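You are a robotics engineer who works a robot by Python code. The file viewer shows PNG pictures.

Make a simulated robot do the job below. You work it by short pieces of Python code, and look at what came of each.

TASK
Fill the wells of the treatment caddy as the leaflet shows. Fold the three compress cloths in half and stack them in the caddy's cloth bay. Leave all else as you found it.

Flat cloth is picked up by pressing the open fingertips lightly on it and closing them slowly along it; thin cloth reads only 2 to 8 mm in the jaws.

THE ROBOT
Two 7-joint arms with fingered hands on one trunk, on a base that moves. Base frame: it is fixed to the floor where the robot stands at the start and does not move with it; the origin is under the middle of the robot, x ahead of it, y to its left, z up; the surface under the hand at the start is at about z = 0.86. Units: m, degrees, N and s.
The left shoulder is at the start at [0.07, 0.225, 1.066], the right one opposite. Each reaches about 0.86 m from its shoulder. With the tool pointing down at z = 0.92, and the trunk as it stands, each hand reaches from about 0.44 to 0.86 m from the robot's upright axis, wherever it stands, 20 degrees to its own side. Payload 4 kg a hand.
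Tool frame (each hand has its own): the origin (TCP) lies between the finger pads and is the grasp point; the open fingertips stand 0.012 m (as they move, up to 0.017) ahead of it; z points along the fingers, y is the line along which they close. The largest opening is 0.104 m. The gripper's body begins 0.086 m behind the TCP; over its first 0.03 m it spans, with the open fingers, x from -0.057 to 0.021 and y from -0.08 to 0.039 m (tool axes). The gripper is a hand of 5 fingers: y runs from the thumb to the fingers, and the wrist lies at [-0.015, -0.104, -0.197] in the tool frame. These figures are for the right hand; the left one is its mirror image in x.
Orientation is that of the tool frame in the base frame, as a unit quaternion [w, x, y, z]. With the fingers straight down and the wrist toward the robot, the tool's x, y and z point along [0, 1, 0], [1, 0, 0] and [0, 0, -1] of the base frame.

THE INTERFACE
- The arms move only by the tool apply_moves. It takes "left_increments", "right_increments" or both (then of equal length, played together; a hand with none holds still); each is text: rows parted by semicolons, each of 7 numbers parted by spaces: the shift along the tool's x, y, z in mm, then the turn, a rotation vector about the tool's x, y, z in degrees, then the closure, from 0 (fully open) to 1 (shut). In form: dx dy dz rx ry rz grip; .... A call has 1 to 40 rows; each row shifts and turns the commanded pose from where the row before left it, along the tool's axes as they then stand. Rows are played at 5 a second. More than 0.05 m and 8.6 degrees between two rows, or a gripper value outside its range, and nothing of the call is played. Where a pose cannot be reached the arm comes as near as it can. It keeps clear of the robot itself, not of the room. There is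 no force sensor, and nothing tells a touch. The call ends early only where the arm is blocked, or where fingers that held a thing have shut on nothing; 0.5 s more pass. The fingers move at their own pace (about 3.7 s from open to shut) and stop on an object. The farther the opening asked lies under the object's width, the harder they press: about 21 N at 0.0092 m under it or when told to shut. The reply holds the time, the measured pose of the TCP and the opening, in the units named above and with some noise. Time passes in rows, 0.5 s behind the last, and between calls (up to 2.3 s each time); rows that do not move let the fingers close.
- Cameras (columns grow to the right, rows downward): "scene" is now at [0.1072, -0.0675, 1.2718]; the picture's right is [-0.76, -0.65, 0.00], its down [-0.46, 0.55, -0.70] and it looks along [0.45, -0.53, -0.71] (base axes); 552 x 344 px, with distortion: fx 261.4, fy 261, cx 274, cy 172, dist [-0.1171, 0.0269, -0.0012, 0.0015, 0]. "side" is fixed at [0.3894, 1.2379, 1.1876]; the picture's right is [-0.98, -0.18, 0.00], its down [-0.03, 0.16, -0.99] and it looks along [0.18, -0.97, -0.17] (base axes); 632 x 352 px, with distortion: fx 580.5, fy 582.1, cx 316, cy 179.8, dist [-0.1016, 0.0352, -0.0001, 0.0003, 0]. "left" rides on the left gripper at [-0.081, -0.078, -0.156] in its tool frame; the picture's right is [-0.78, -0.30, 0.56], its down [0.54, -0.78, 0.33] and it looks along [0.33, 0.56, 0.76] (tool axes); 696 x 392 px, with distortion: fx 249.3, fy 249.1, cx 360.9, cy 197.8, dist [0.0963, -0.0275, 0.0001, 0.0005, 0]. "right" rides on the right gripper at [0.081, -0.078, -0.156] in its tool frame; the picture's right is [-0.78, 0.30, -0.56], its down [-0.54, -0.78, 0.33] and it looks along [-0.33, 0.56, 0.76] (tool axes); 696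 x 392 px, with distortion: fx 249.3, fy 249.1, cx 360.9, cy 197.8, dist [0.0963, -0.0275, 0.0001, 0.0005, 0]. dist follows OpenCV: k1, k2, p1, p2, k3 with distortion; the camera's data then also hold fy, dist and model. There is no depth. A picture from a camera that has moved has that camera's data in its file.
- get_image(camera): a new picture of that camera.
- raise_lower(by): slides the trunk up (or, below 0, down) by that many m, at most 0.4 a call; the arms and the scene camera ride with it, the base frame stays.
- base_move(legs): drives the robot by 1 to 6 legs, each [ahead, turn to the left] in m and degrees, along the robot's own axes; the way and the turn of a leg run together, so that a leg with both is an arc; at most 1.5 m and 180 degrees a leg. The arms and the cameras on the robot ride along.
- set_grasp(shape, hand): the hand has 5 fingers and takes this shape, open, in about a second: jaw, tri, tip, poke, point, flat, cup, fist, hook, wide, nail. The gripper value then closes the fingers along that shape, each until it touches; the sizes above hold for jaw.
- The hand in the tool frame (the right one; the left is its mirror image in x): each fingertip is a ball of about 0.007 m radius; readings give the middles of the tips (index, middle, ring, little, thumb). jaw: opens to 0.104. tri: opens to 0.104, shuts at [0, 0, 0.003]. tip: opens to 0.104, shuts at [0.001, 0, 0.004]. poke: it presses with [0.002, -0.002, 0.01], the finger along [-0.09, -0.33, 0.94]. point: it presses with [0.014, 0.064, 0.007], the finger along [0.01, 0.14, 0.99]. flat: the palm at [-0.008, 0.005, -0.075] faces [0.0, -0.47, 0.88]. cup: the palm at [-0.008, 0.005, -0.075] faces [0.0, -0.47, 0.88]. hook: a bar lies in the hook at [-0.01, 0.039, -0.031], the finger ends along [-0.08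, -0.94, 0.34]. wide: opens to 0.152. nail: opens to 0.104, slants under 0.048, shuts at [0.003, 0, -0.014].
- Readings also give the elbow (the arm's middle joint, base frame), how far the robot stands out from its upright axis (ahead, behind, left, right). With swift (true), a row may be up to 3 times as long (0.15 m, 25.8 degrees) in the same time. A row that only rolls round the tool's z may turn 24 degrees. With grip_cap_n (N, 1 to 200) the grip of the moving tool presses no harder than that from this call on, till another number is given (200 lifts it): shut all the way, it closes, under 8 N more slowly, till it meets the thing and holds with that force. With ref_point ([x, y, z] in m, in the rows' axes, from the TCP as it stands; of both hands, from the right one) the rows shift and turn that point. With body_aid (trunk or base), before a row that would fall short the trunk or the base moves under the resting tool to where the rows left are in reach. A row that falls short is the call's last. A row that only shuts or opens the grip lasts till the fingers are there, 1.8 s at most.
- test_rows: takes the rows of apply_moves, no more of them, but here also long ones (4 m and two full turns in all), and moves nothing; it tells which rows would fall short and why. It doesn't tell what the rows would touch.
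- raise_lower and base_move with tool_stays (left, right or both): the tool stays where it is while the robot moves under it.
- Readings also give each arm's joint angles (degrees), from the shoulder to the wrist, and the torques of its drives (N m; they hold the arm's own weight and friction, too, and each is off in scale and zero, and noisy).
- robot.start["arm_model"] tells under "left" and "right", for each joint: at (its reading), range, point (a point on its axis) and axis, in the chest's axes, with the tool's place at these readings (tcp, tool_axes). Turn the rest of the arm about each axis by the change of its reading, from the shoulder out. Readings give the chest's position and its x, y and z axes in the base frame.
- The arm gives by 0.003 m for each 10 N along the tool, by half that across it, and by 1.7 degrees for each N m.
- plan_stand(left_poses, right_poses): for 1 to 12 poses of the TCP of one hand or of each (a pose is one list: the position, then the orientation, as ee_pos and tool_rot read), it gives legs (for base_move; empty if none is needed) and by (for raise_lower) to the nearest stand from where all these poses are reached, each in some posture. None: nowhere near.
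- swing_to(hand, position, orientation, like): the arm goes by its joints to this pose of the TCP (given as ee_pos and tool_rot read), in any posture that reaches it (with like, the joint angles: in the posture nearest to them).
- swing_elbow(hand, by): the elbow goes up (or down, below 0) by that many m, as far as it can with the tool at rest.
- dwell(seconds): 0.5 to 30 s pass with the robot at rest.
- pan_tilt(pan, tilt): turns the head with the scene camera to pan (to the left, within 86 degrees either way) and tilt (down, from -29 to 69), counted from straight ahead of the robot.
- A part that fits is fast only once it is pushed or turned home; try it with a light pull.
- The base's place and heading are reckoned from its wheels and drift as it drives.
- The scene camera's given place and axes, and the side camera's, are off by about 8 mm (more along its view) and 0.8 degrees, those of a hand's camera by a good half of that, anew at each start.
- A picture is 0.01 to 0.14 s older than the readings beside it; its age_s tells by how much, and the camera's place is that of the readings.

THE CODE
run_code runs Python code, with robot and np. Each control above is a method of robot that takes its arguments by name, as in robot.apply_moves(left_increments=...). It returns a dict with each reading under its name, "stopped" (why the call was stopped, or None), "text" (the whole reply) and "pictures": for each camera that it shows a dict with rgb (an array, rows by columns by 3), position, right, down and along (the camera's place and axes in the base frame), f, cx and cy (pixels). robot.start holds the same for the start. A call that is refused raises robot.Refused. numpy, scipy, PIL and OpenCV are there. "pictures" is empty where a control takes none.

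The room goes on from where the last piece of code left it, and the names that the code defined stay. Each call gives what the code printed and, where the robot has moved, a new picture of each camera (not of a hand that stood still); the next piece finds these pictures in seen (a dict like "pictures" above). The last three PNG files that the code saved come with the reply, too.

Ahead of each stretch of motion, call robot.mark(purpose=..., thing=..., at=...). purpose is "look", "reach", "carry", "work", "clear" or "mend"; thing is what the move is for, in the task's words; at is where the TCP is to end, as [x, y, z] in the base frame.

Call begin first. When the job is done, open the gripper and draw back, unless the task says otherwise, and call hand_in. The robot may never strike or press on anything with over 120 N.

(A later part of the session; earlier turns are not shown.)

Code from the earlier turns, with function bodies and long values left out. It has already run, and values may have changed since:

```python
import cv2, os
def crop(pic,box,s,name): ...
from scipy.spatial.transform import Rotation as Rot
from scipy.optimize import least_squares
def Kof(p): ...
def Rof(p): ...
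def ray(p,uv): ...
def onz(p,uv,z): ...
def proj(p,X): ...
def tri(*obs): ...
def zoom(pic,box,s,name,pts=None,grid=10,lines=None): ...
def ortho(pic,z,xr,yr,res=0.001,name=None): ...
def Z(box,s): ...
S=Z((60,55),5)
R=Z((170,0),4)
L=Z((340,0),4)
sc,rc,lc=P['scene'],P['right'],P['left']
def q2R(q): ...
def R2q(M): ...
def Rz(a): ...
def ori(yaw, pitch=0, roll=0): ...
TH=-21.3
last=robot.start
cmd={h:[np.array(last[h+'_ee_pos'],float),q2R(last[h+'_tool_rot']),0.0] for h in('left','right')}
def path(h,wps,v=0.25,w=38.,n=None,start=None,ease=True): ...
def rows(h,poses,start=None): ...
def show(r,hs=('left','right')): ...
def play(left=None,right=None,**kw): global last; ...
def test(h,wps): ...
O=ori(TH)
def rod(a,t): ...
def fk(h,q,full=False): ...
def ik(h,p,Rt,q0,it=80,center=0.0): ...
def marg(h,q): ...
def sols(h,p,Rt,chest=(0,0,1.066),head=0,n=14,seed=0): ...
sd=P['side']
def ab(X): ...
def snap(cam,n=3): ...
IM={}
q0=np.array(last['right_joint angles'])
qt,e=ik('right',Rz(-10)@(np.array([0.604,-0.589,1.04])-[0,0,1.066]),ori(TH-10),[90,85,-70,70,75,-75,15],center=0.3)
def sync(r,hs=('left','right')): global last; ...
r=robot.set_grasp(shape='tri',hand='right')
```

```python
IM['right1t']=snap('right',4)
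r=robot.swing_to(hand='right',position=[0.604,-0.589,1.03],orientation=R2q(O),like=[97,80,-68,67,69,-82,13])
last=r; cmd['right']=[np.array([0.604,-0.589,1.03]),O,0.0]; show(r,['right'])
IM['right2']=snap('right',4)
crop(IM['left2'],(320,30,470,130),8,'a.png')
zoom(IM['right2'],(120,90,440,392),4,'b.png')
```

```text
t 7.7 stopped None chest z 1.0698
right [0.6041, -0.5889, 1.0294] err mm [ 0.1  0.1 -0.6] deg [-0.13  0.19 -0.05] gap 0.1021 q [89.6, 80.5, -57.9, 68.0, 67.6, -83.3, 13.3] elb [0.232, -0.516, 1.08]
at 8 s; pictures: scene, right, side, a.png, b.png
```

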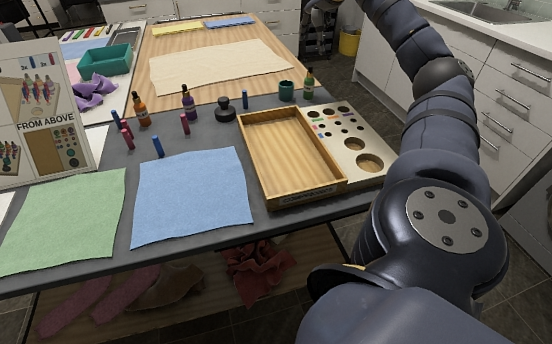

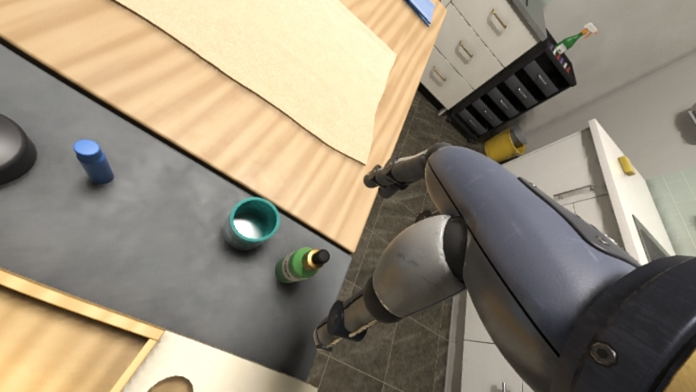

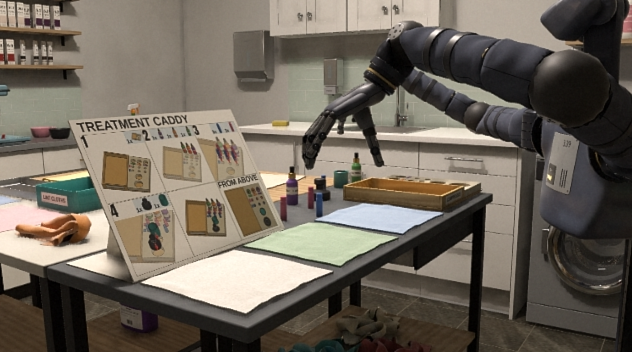

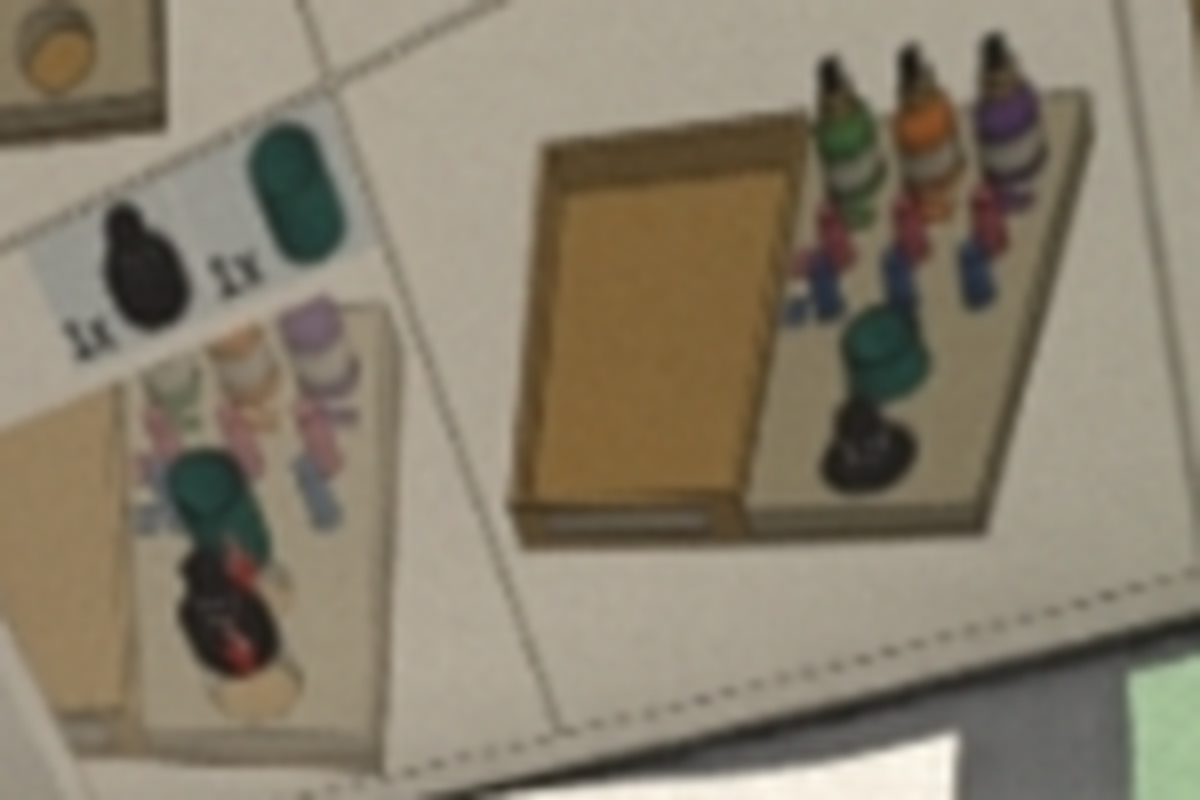

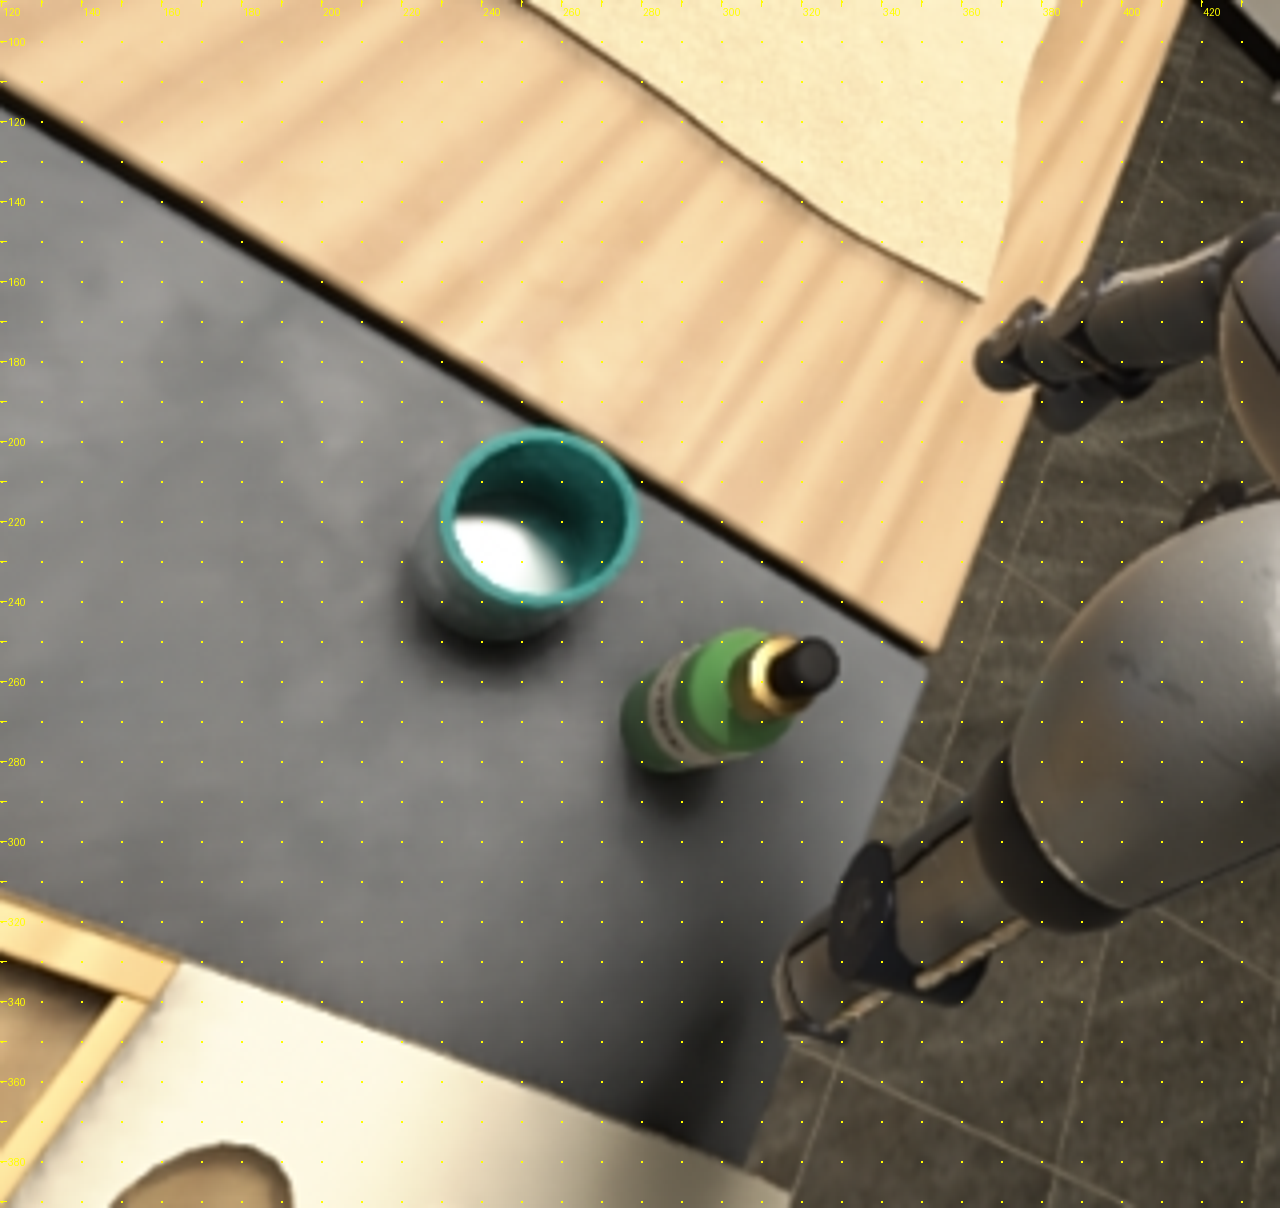

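```python
from scipy.ndimage import map_coordinates, gaussian_filter
def lin(p):
    if 'lin' not in p: p['lin']=gaussian_filter(p['rgb'].astype(float),(0.4,0.4,0))
    return p['lin']
def samp(p,uv):
    L_=lin(p); return np.stack([map_coordinates(L_[...,c],[uv[...,1],uv[...,0]],order=3,mode='nearest',prefilter=False) for c in range(3)],-1)
def circ(c,r,n=48,ax=None):
    a=np.linspace(0,2*np.pi,n,endpoint=False); B=np.eye(3) if ax is None else ax
    return np.array(c)+r*(np.cos(a)[:,None]*B[:,0]+np.sin(a)[:,None]*B[:,1])
def backz(p,uv,z):
    n=cv2.undistortPointsIter(np.array(uv,float).reshape(-1,1,2),Kof(p),np.array(p['dist'],float),None,None,(3,100,1e-9))[:,0]
    d=np.c_[n,np.ones(len(n))]@Rof(p); o=np.array(p['position']); return o+d*((z-o[2])/d[:,2])[:,None]
def fitcirc(p,c,r,sign=None,w=(3,1.5),mask=None,fixr=False,col=None):
    """edge fit of a level circle; sign=+1: brighter outside"""
    c=np.array(c,float)
    for ww in w:
        uv=proj(p,circ(c,r)); t=np.roll(uv,-1,0)-np.roll(uv,1,0); nn=np.c_[t[:,1],-t[:,0]]; nn/=np.linalg.norm(nn,axis=1)[:,None]
        if np.mean(np.sum(nn*(uv-uv.mean(0)),1))<0: nn=-nn
        s=np.arange(-ww-1,ww+1.01,0.1); G=samp(p,uv[:,None]+s[None,:,None]*nn[:,None])
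        D=G[:,10:]-G[:,:-10]; sc_=(s[10:]+s[:-10])/2
        g=np.linalg.norm(D,axis=2) if sign is None else sign*(D@(np.ones(3)/3 if col is None else np.array(col)))
        k=g.argmax(1); e=uv+sc_[k][:,None]*nn; st=g.max(1)
        ok=(k>0)&(k<len(sc_)-1)&(st>0.25*np.median(st))&(e[:,0]>1)&(e[:,1]>1)&(e[:,0]<p['rgb'].shape[1]-2)&(e[:,1]<p['rgb'].shape[0]-2)
        if mask is not None: ok&=mask(e)
        X=backz(p,e[ok],c[2]); px=np.linalg.norm(c-p['position'])/p['f']
        f=least_squares(lambda x:np.r_[(np.linalg.norm(X[:,:2]-x[:2],axis=1)-x[2])/px,(x[2]-r)/px*(30 if fixr else 0)],[c[0],c[1],r],loss='cauchy',f_scale=0.3,x_scale=0.001)
        c[:2]=f.x[:2]; r=f.x[2]
    return dict(c=c,r=r,uv=proj(p,c)[0],rms=float(np.median(np.abs(f.fun[:-1]))),n=int(ok.sum()),e=e[ok])
WL=dict(wg=(0.4958,-0.4995,.0165),wo=(0.4798,-0.5413,.0165),wp=(0.4634,-0.5828,.0165),p1=(0.4465,-0.4787,.009),p2=(0.4303,-0.5197,.009),p3=(0.4128,-0.5606,.009),b1=(0.4137,-0.4643,.009),b2=(0.3972,-0.5053,.009),b3=(0.3797,-0.5465,.009),wc=(0.3503,-0.4846,.024),ws=(0.2877,-0.4574,.031))
OBS={}
def wells(name,which=None,cam=None,w=(4,2,1.2),verbose=True):
    p=cam or IM[name]; ls=[]
    for k in which or WL:
        x,y,r0=WL[k]; f=fitcirc(p,(x,y,ZP),r0,sign=1,w=w); OBS[name,k]=(f['uv'],0.3); ls.append(np.r_[proj(p,circ(f['c'],f['r'])),proj(p,circ(f['c'],f['r']))[:1]])
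        if verbose: print(name,k,f['c'].round(4),'d',round(f['r']*2000,1),'rms',round(f['rms'],2),f['n'])
    return ls
ZP=0.898
ls=wells('right0'); zoom(IM['right0'],(170,130,420,360),5,'a.png',lines=ls,grid=0)
wells('scene0',verbose=False); ls=wells('scene1',verbose=False); zoom(IM['scene1'],(90,60,420,260),4,'c.png')
ls=wells('right1',['wg','p1','b1','b3']); zoom(IM['right1'],(180,0,460,392),4,'b.png',lines=ls)
rt=q2R(last['right_tool_rot']); print(proj(IM['right2'],np.array(last['right_ee_pos'])+np.array(last['right_fingertips'])@rt.T))
```

```text
right0 wg [ 0.4959 -0.5     0.898 ] d 32.7 rms 0.08 48
right0 wo [ 0.4787 -0.5411  0.898 ] d 32.7 rms 0.08 46
right0 wp [ 0.4615 -0.5822  0.898 ] d 32.7 rms 0.09 48
right0 p1 [ 0.4458 -0.4787  0.898 ] d 17.0 rms 0.05 48
right0 p2 [ 0.4287 -0.5198  0.898 ] d 17.0 rms 0.01 48
right0 p3 [ 0.4114 -0.5609  0.898 ] d 17.0 rms 0.02 48
right0 b1 [ 0.413  -0.4648  0.898 ] d 17.1 rms 0.05 48
right0 b2 [ 0.3958 -0.5058  0.898 ] d 17.1 rms 0.01 48
right0 b3 [ 0.3784 -0.547   0.898 ] d 17.3 rms 0.1 48
right0 wc [ 0.35   -0.4866  0.898 ] d 49.0 rms 0.08 48
right0 ws [ 0.2882 -0.4603  0.898 ] d 60.8 rms 0.08 48
right1 wg [ 0.4956 -0.5004  0.898 ] d 33.0 rms 0.08 48
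right1 p1 [ 0.4454 -0.4789  0.898 ] d 17.2 rms 0.09 48
right1 b1 [ 0.4126 -0.4648  0.898 ] d 17.4 rms 0.09 48
right1 b3 [ 0.3777 -0.5473  0.898 ] d 17.4 rms 0.01 48
[[370.5757 183.1108]
 [384.8062 193.3917]
 [441.7476 258.347 ]
 [462.8695 267.203 ]
 [329.7985 331.748 ]]
at 8 s; pictures: a.png, c.png, b.png
```

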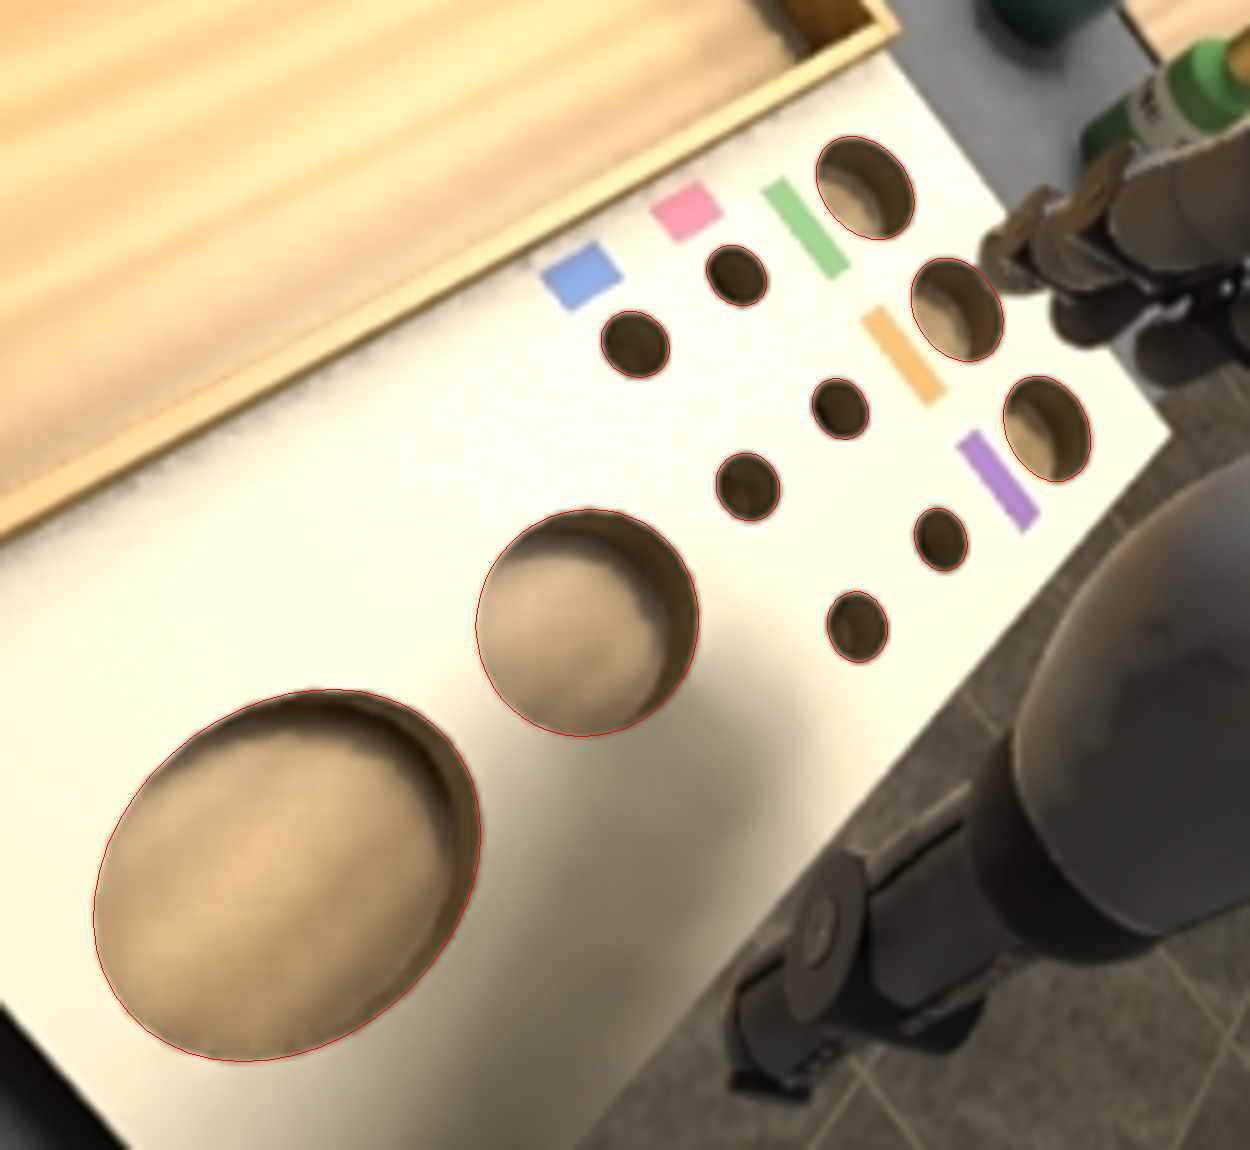

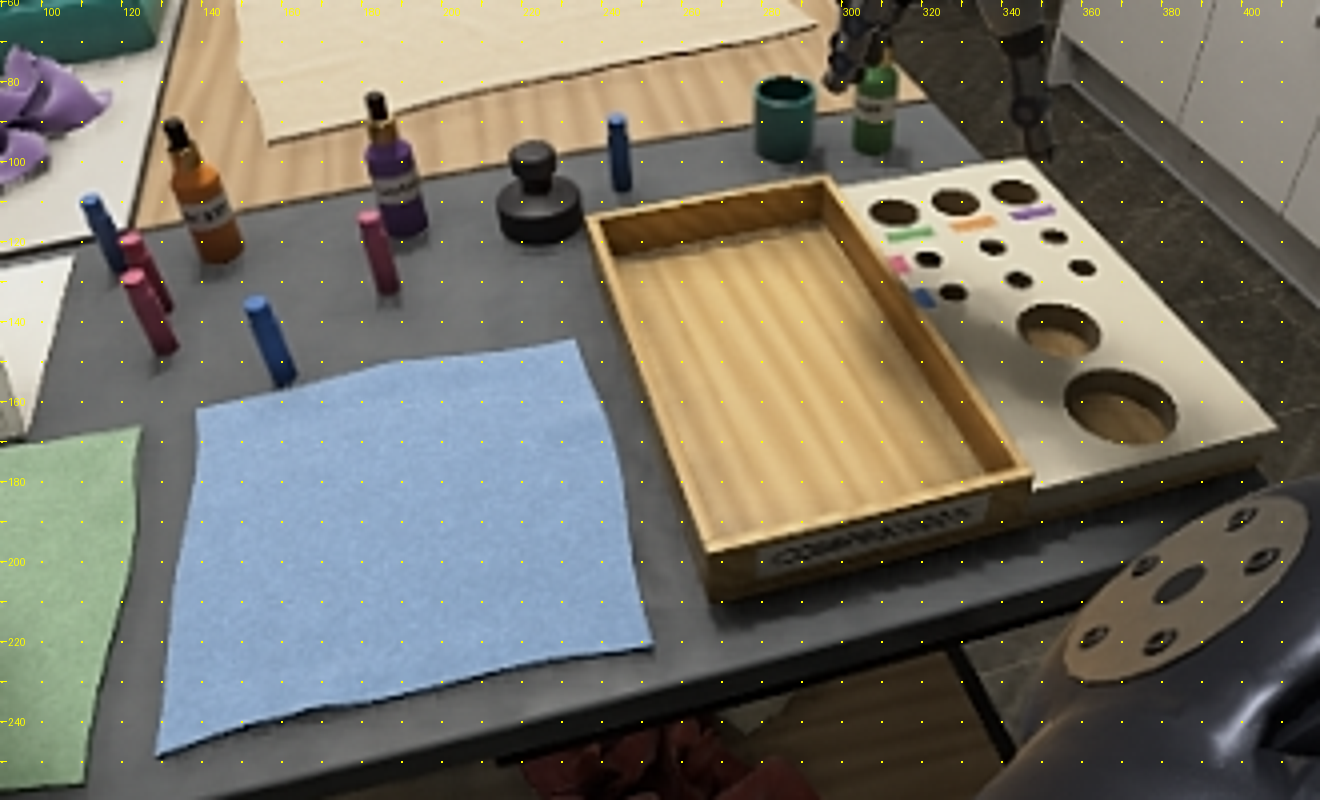

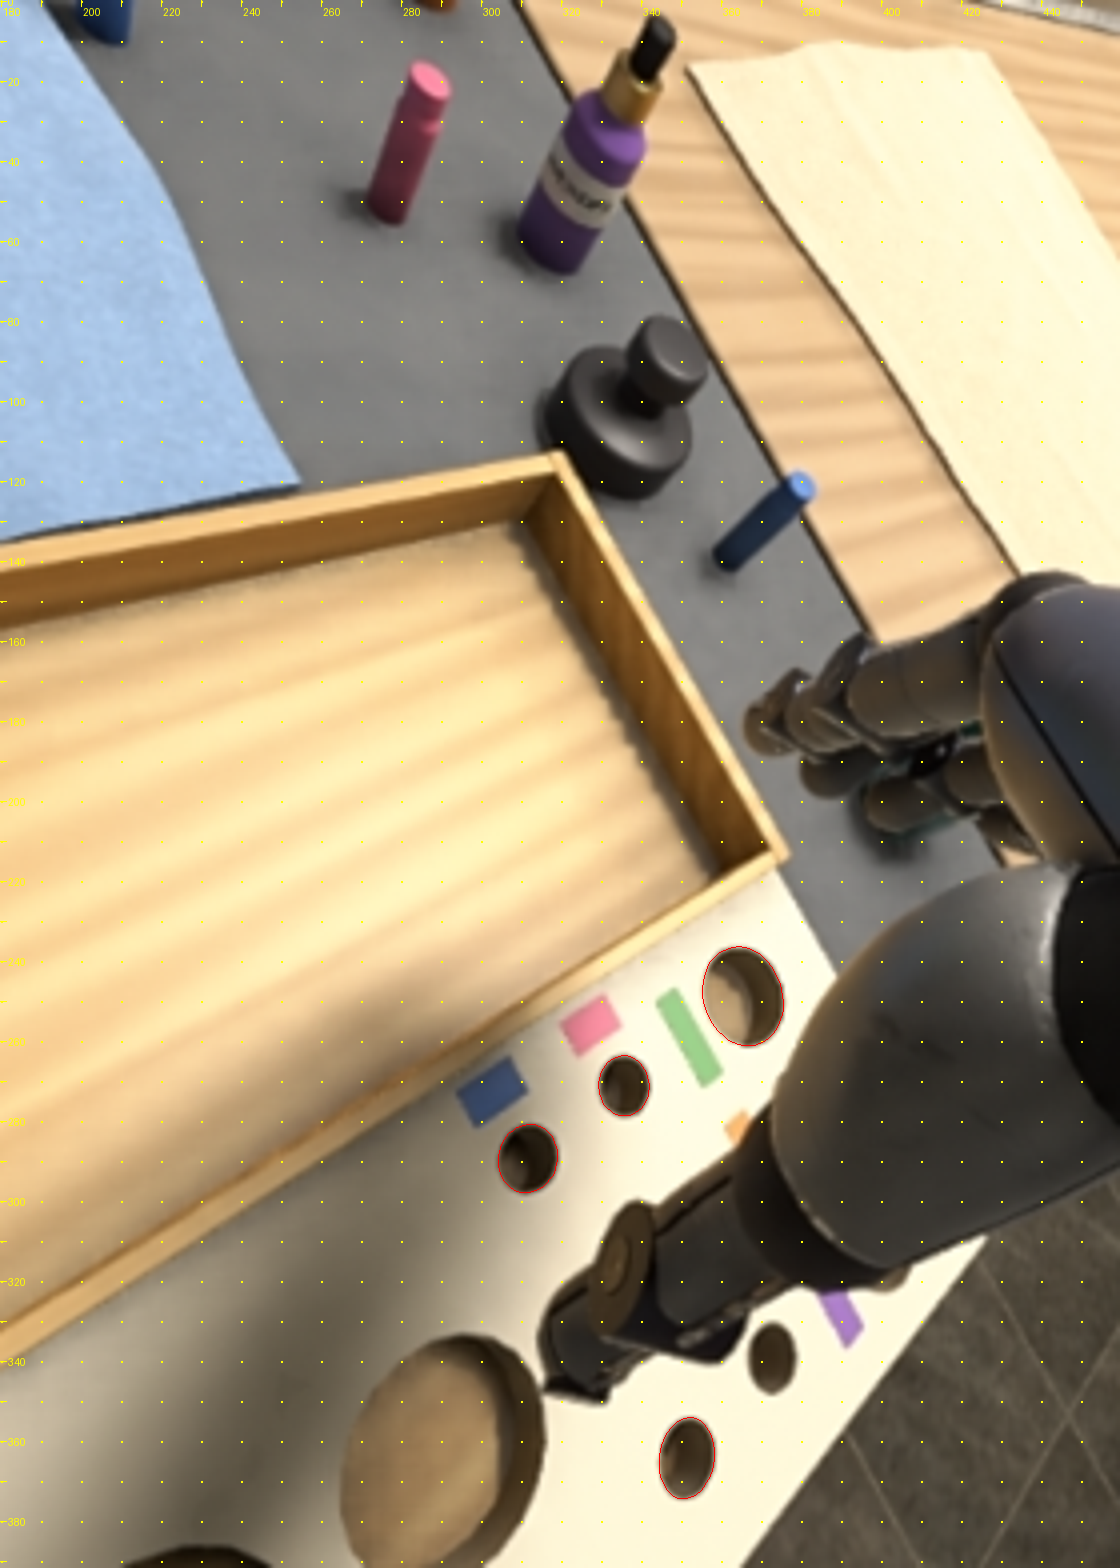

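```python
def add(name,Zf,d,s=0.6):
    for k,xy in d.items(): OBS[name,k]=(np.array(Zf(*xy)),s)
I_=lambda x,y:(x,y)
add('scene0',S,dict(orange=(86,270),purple=(353,206),pinkA=(363,365),blueA=(221,496),blueB=(678,207),green=(999,57),cup=(889,150),stone=(573,258),bayFL=(650,336),bayFR=(950,252),bayNL=(840,748),bayNR=(1236,597),clFL=(160,645),clFR=(651,494),grFR=(87,677),be1=(225,284),be2=(925,65)))
add('right0',R,dict(blueB=(686,186),green=(1051,528),cup=(889,458),stone=(538,40),bayFL=(433,151),bayFR=(719,543),be2=(1108,537)))
add('left0',L,dict(orange=(183,274),purple=(619,62),pinkA=(612,413),blueA=(390,692),blueC=(84,434),pinkC=(152,522),pinkB=(167,618),bayFL=(1358,268),clFL=(301,835),clFR=(1281,685),grFR=(220,863),be1=(339,164)))
add('right1',Z((180,0),4),dict(pinkA=(430,82),purple=(659,27),stone=(672,352),blueB=(800,488),bayFL=(561,451),bayFR=(790,858),clFR=(301,483),be1=(686,66)))
add('right2',Z((120,90),4),dict(green=(815,662),bayFR=(181,961),be2=(981,299)))
add('scene1',Z((90,60),4),dict(blueC=(91,199),pinkC=(131,238),pinkB=(133,275),blueA=(257,302),pinkA=(370,216),orange=(173,122),purple=(375,96),stone=(532,150),blueB=(617,119),cup=(785,88),bayFL=(586,217),bayFR=(829,176),bayNL=(708,553),bayNR=(1031,472),clFL=(196,409),clFR=(574,340),clNL=(156,755),clNR=(653,648),grFR=(139,427),grNR=(83,784),be1=(268,144),be2=(817,25)))
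add('side0',Z((260,145),6),dict(purple=(192,129),green=(578,47),pinkB=(141,313),pinkA=(304,254),blueA=(356,290),blueB=(381,183),cup=(486,156),stone=(358,202),bayFL=(500,243),bayFR=(676,196),bayNL=(1093,304),bayNR=(1224,246),clFL=(325,453),clFR=(615,350),clNR=(1103,408),clNL=(858,533)),0.7)
def auto(name,k,c,r,sign=None,s=0.3,cam=None,**kw):
    f=fitcirc(cam or IM[name],c,r,sign=sign,**kw); OBS[name,k]=(f['uv'],s); print(name,k,f['uv'].round(1),f['c'].round(4),'d',round(f['r']*2000,1),'rms',round(f['rms'],2),f['n']); return f
p=IM['right2']
auto('right2','cup',onz(p,Z((120,90),4)(540,516),0.917),0.021,sign=-1,w=(2.5,1.2),col=(-.5,.8,.4))
auto('right2','blueB',onz(p,(86,148),0.926),0.006,sign=-1,w=(2.5,1.2))
auto('right1','pinkA',onz(IM['right1'],OBS['right1','pinkA'][0],0.923),0.006,sign=-1,w=(2,1.2))
auto('right1','blueB',onz(IM['right1'],OBS['right1','blueB'][0],0.923),0.006,sign=-1,w=(1.5,1.2),col=(-.5,0,1))
for k in('pinkA','blueA','pinkB','pinkC','blueC'): auto('left0',k,onz(IM['left0'],OBS['left0',k][0],0.923),0.006,sign=-1,w=(1.5,1.2))
zoom(IM['left1'],(400,0,696,200),5,'a.png')
zoom(IM['right2'],(0,100,140,200),8,'b.png')
```

```text
right2 cup [255.9 218.3] [ 0.6471 -0.534   0.917 ] d 47.6 rms 0.1 47
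right2 blueB [ 86.4 146.9] [ 0.6793 -0.4071  0.926 ] d 12.5 rms 0.07 48
right1 pinkA [287.3  19.6] [ 0.6791 -0.2186  0.923 ] d 13.4 rms 0.12 48
right1 blueB [380.3 120.9] [ 0.6783 -0.407   0.923 ] d 12.4 rms 0.21 48
left0 pinkA [492.3 103.1] [ 0.6759 -0.2246  0.923 ] d 13.3 rms 0.09 48
left0 blueA [437.  172.9] [ 0.6372 -0.1351  0.923 ] d 12.6 rms 0.11 48
left0 pinkB [381.3 153.9] [ 0.7145 -0.0851  0.923 ] d 13.2 rms 0.1 48
left0 pinkC [377.2 130.2] [ 0.758  -0.0956  0.923 ] d 13.3 rms 0.12 48
left0 blueC [360.4 108.4] [ 0.8231 -0.0874  0.923 ] d 7.4 rms 0.12 27
at 8 s; pictures: a.png, b.png
```

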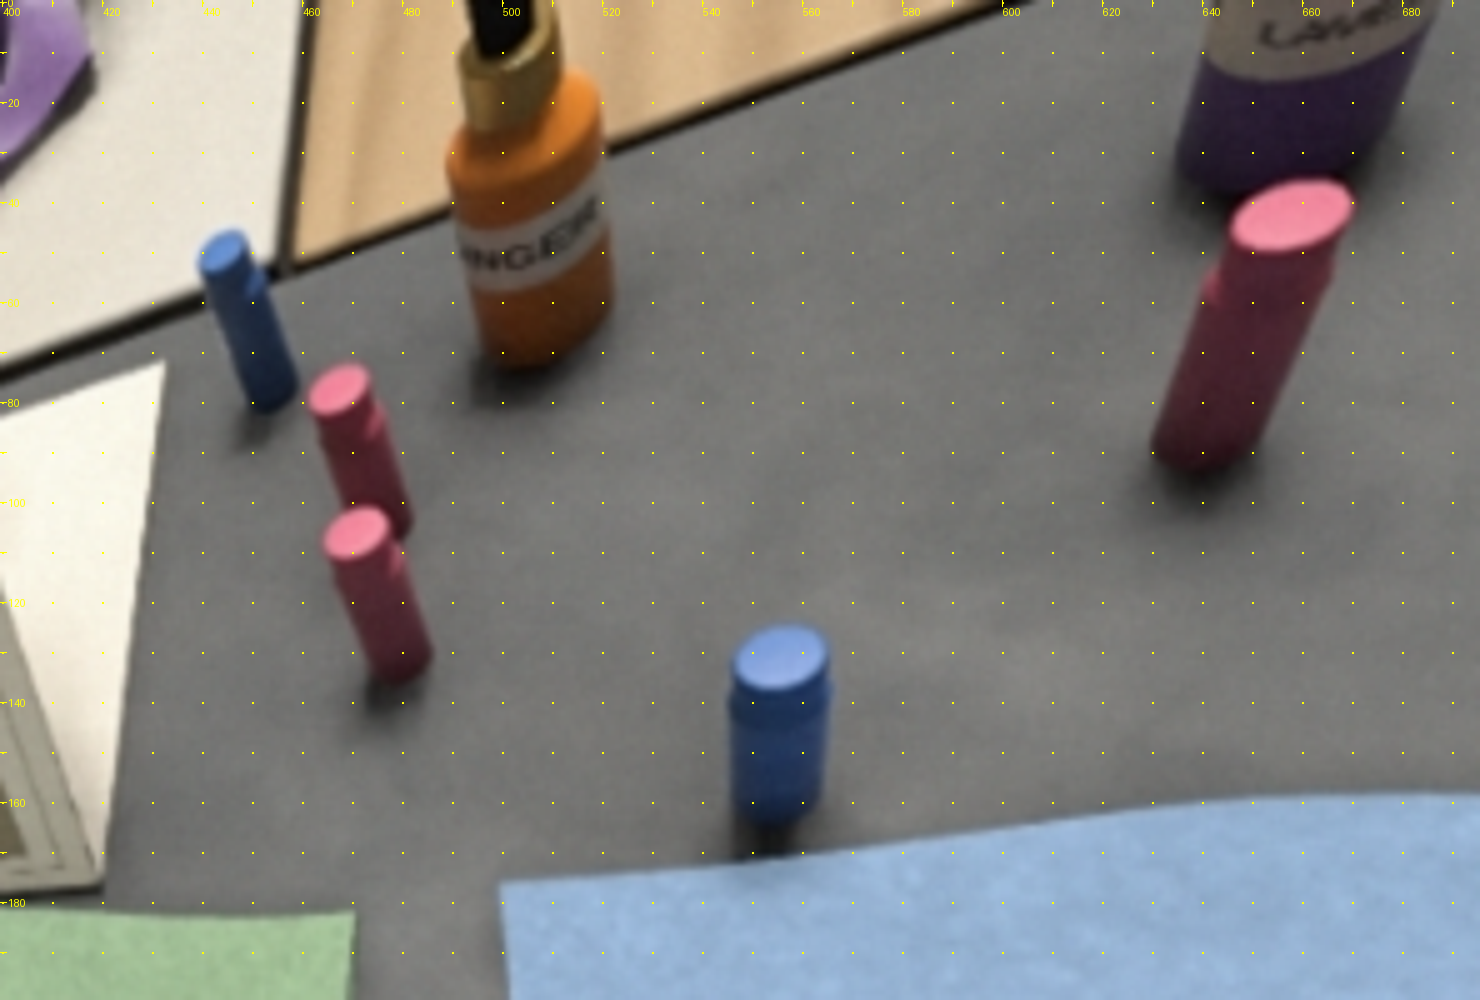

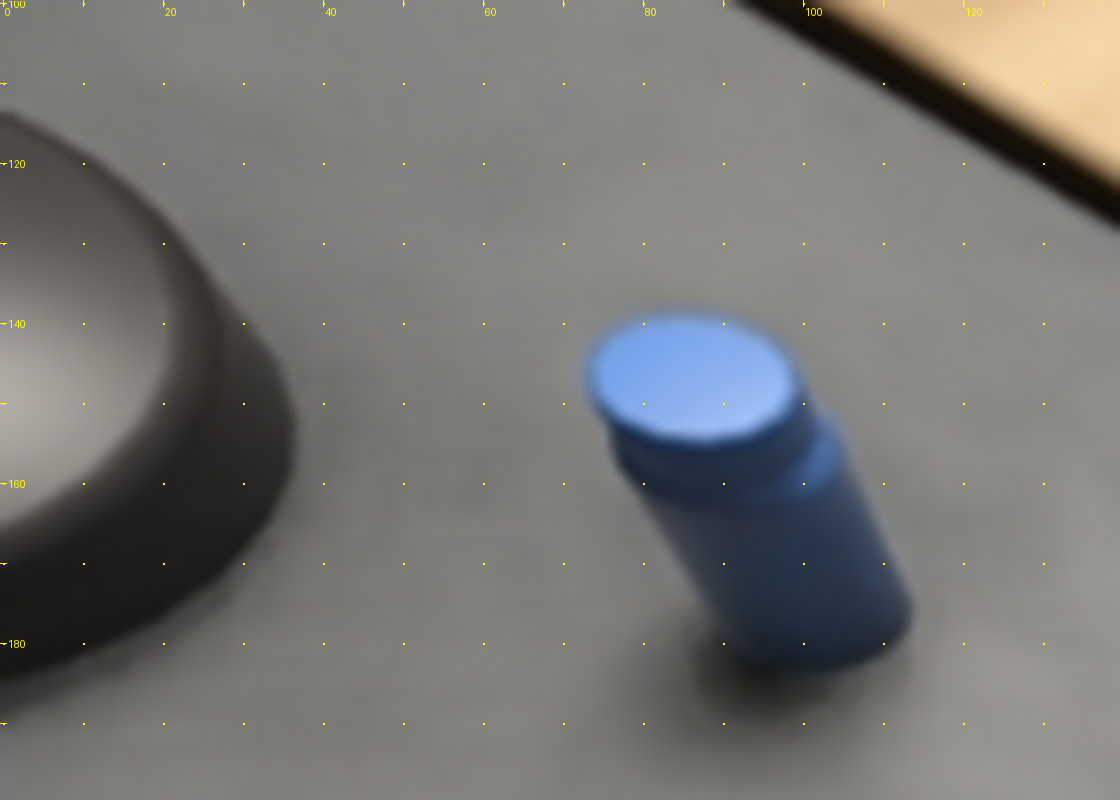

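```python
Lz=Z((400,0),5)
add('left1',Lz,dict(blueC=(223,251),pinkC=(339,389),pinkB=(357,532),blueA=(781,657),pinkA=(1292,216),clFL=(499,883),grFR=(356,912)),0.4)
add('left0',L,dict(blueC=(84,434)))
EPOCH={k:(0 if k.endswith('0') else 1) for k in IM}; REF=1
CAL={c:np.zeros(6) for c in('right','left','scene','side')}; EPO={0:np.zeros(3),1:np.zeros(3)}; PER={}; PTS={}
def corr(p,cal=None,ep=None,per=None):
    cal=CAL[p['cam']] if cal is None else cal
    M=Rof(p).T; pos=np.array(p['position'])+M@cal[3:]; M=M@Rot.from_rotvec(cal[:3]).as_matrix()
    if per is not None: pos=pos+per[3:]; M=Rot.from_rotvec(per[:3]).as_matrix()@M
    if ep is not None and p['cam']!='side': Q=Rot.from_rotvec([0,0,ep[2]]).as_matrix(); pos=Q@pos+[ep[0],ep[1],0]; M=Q@M
    q=dict(p); q['position']=pos; q['right'],q['down'],q['along']=M.T; return q
def C(name,per=True):
    lin(IM[name]); return corr(IM[name],None,EPO.get(EPOCH.get(name,REF)),PER.get(name) if per else None)
TOOLOBS=[]   # (pic name, world point from readings, uv, sigma)
SAMEZ=[list(WL)]
def BA(verbose=True,cov=()):
    names=sorted({n for n,k in OBS}); ks=[k for k in sorted({k for n,k in OBS}) if sum(1 for n,kk in OBS if kk==k)>1]
    for k in ks:
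        if k not in PTS: PTS[k]=tri(*[(C(n),OBS[n,kk][0]) for n,kk in OBS if kk==k])[0]
    cams=list(CAL); eps=[e for e in EPO if e!=REF]
    x0=np.r_[np.concatenate([CAL[c] for c in cams]),np.concatenate([EPO[e] for e in eps]),np.concatenate([PER.get(n,np.zeros(6)) for n in names]),np.concatenate([PTS[k] for k in ks])]
    i1=6*len(cams); i2=i1+3*len(eps); i3=i2+6*len(names)
    ob={n:[(ks.index(k),)+OBS[nn,k] for nn,k in OBS if nn==n and k in ks] for n in names}
    ob={n:(np.array([o[0] for o in v],int),np.array([o[1] for o in v]).reshape(-1,2),np.array([o[2] for o in v])) for n,v in ob.items()}
    def un(x): return {c:x[6*i:6*i+6] for i,c in enumerate(cams)},{e:x[i1+3*i:i1+3*i+3] for i,e in enumerate(eps)},{n:x[i2+6*i:i2+6*i+6] for i,n in enumerate(names)},x[i3:].reshape(-1,3)
    def rob(e): n2=(e**2).sum(1,keepdims=True)+1e-12; return e*np.sqrt(4*np.log1p(n2/4)/n2)
    def res(x,rep=False):
        cal,ep,per,X=un(x); o=[]
        for n in names:
            ii,uv,s=ob[n]
            if len(ii):
                e=proj(corr(IM[n],cal[IM[n]['cam']],ep.get(EPOCH.get(n,REF)),per[n]),X[ii])-uv; o.append(rob(e/s[:,None]).ravel())
                if rep: print(n,'rms %.2f'%np.sqrt((e**2).mean()),[(ks[i],d.round(1).tolist()) for i,d,ss in zip(ii,e,s) if np.abs(d).max()>2.5*ss])
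            o.append(per[n]/np.r_[[0.0012]*3,[0.0005]*3])
        for n,Xw,uv,s in TOOLOBS:
            e=proj(corr(IM[n],cal[IM[n]['cam']]),Xw)[0]-uv; o.append(e/s)
            if rep: print('tool',n,e.round(1))
        for c in cams: o.append(cal[c]/(np.r_[[0.005]*3,0.0025,0.0025,0.004] if c in('left','right') else np.r_[[0.009]*3,0.005,0.005,0.008]))
        for e in eps: o.append(ep[e]/np.array([0.004,0.004,0.007]))
        for g in SAMEZ:
            z=np.array([X[ks.index(k),2] for k in g if k in ks]); o.append((z-z.mean())/0.0003)
        return np.concatenate(o)
    f=least_squares(res,x0,x_scale=0.002,max_nfev=30)
    cal,ep,per,X=un(f.x); CAL.update(cal); EPO.update(ep); PER.update(per); PTS.update({k:X[i] for i,k in enumerate(ks)})
    sg=np.sqrt(np.diag(np.linalg.inv(f.jac.T@f.jac)))
    if verbose:
        res(f.x,True)
        for i,c in enumerate(cams): print(c,np.degrees(cal[c][:3]).round(2),(cal[c][3:]*1000).round(1),'+-',np.degrees(sg[6*i:6*i+3]).round(2),(sg[6*i+3:6*i+6]*1000).round(1))
        print(ep)
    for i,k in enumerate(ks):
        if k in cov or cov=='all': print(k,X[i].round(4),(sg[i3+3*i:i3+3*i+3]*1000).round(1))
SAMEZ+= [['pinkA','pinkB','pinkC'],['blueA','blueB','blueC'],['orange','purple','green'],['bayFL','bayFR','bayNL','bayNR']]
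tp=np.array([0.6041,-0.5889,1.0294])+np.array(last['right_fingertips'])@rt.T
TOOLOBS.append(('right2',tp[0],np.array([369.8,180.3]),1.5)); TOOLOBS.append(('right2',tp[1],np.array([384.8,190.8]),1.5))
BA(cov='all')
```

```text
left0 rms 0.21 []
left1 rms 0.11 []
right0 rms 0.19 []
right1 rms 0.35 []
right2 rms 0.11 []
scene0 rms 0.19 []
scene1 rms 0.19 []
side0 rms 0.31 []
tool right2 [-0.4 -0. ]
tool right2 [-0.8  0.1]
right [ 0.01 -0.11 -0.17] [1.6 2.3 4.1] +- [0.15 0.17 0.14] [1.  1.  1.8]
left [ 0.   -0.06 -0.04] [-2.3  0.8  7. ] +- [0.2  0.2  0.17] [1.8 1.6 2. ]
scene [-0.01 -0.1  -0.13] [ 3.1  4.3 -8.9] +- [0.16 0.17 0.13] [2.2 2.  2.4]
side [-0.09 -0.15  0.46] [-1.3  0.3  5.4] +- [0.16 0.16 0.22] [4.1 3.9 5.9]
{0: array([ 0.0009,  0.0004, -0.002 ])}
b1 [ 0.4149 -0.469   0.8926] [1.3 1.1 2.2]
b2 [ 0.3975 -0.5105  0.8926] [1.3 1.2 2.2]
b3 [ 0.38   -0.5521  0.8926] [1.2 1.3 2.2]
bayFL [ 0.612  -0.3362  0.9028] [1.6 1.2 1.9]
bayFR [ 0.548  -0.4901  0.9028] [1.3 1.1 1.9]
bayNL [ 0.3458 -0.2249  0.9029] [1.7 1.6 1.9]
bayNR [ 0.2827 -0.378   0.9029] [1.6 1.8 1.9]
be1 [ 0.927  -0.2303  0.8629] [4.3 1.8 3. ]
be2 [ 0.7905 -0.7082  0.8693] [3.3 2.8 3.4]
blueA [ 0.6419 -0.1312  0.919 ] [1.8 1.5 1.9]
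blueB [ 0.6796 -0.4096  0.9191] [1.6 1.2 1.9]
blueC [ 0.8302 -0.0837  0.919 ] [2.7 1.8 2. ]
clFL [ 0.6447 -0.0765  0.8653] [1.9 1.6 2.2]
clFR [ 0.5517 -0.2845  0.8662] [1.6 1.3 2.1]
clNL [0.4335 0.0183 0.8662] [2.  2.1 2.3]
clNR [ 0.3407 -0.1876  0.8675] [1.9 2.  2.7]
cup [ 0.6465 -0.538   0.9122] [1.5 1.2 2.3]
grFR [ 0.6516 -0.0453  0.8663] [2.2 1.7 2.7]
green [ 0.6055 -0.5925  0.9641] [1.4 1.3 1.9]
orange [ 0.7995 -0.149   0.9641] [2.8 1.7 2. ]
p1 [ 0.4479 -0.483   0.8926] [1.3 1.1 2.2]
p2 [ 0.4307 -0.5245  0.8926] [1.3 1.2 2.2]
p3 [ 0.4133 -0.566   0.8926] [1.3 1.4 2.2]
pinkA [ 0.6809 -0.2207  0.9184] [1.8 1.4 1.9]
pinkB [ 0.7197 -0.0813  0.9185] [2.  1.7 1.9]
pinkC [ 0.7632 -0.0919  0.9185] [2.2 1.7 1.9]
purple [ 0.7393 -0.2637  0.9642] [2.2 1.4 1.9]
stone [ 0.6774 -0.3397  0.9204] [2.2 1.3 2.1]
wc [ 0.3514 -0.4911  0.8926] [1.2 1.2 2.2]
wg [ 0.4985 -0.5045  0.8926] [1.5 1.2 2.2]
wo [ 0.4812 -0.5459  0.8926] [1.5 1.3 2.2]
wp [ 0.464  -0.5875  0.8926] [1.4 1.4 2.2]
ws [ 0.2889 -0.4647  0.8926] [1.3 1.2 2.2]
at 8 s; pictures: none, as the robot has not moved
```

```python
ZT=0.863; ZP=0.8926
for k in WL: WL[k]=(PTS[k][0],PTS[k][1],WL[k][2])
g=PTS['green']
robot.mark(purpose='reach',thing='green bottle',at=[g[0],g[1],0.915])
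play(right=path('right',[((g[0],g[1],0.99),O,0.25),((g[0],g[1],0.915),O,0.45)],v=0.1))
print(last['right_fingertips'])
IM['right3']=snap('right',4)
p=C('right3')
def cl(p,c,r,ax=None): u=proj(p,circ(c,r,ax=ax)); return np.r_[u,u[:1]]
tp=np.array(last['right_ee_pos'])+np.array(last['right_fingertips'])@q2R(last['right_tool_rot']).T
zoom(p,(260,160,460,330),6,'a.png',lines=[cl(p,(g[0],g[1],ZT),0.0148),cl(p,(g[0],g[1],ZT+0.06),0.0148),cl(p,g,0.006)],pts=proj(p,tp))
```

```text
t 9.5 stopped None chest z 1.0698
right [0.6051, -0.5922, 0.9144] err mm [-0.4  0.3 -0.6] deg [-0.13  0.19 -0.05] gap 0.0541 q [73.4, 87.3, -64.6, 74.2, 74.9, -63.2, 19.6] elb [0.198, -0.528, 1.069]
[[0.0085, 0.0338, 0.0035], [-0.0087, 0.0345, 0.0039], [-0.0258, -0.0068, -0.0557], [-0.0359, -0.0083, -0.0625], [0.0004, -0.0338, 0.0029]]
at 10 s; pictures: scene, right, side, a.png
```

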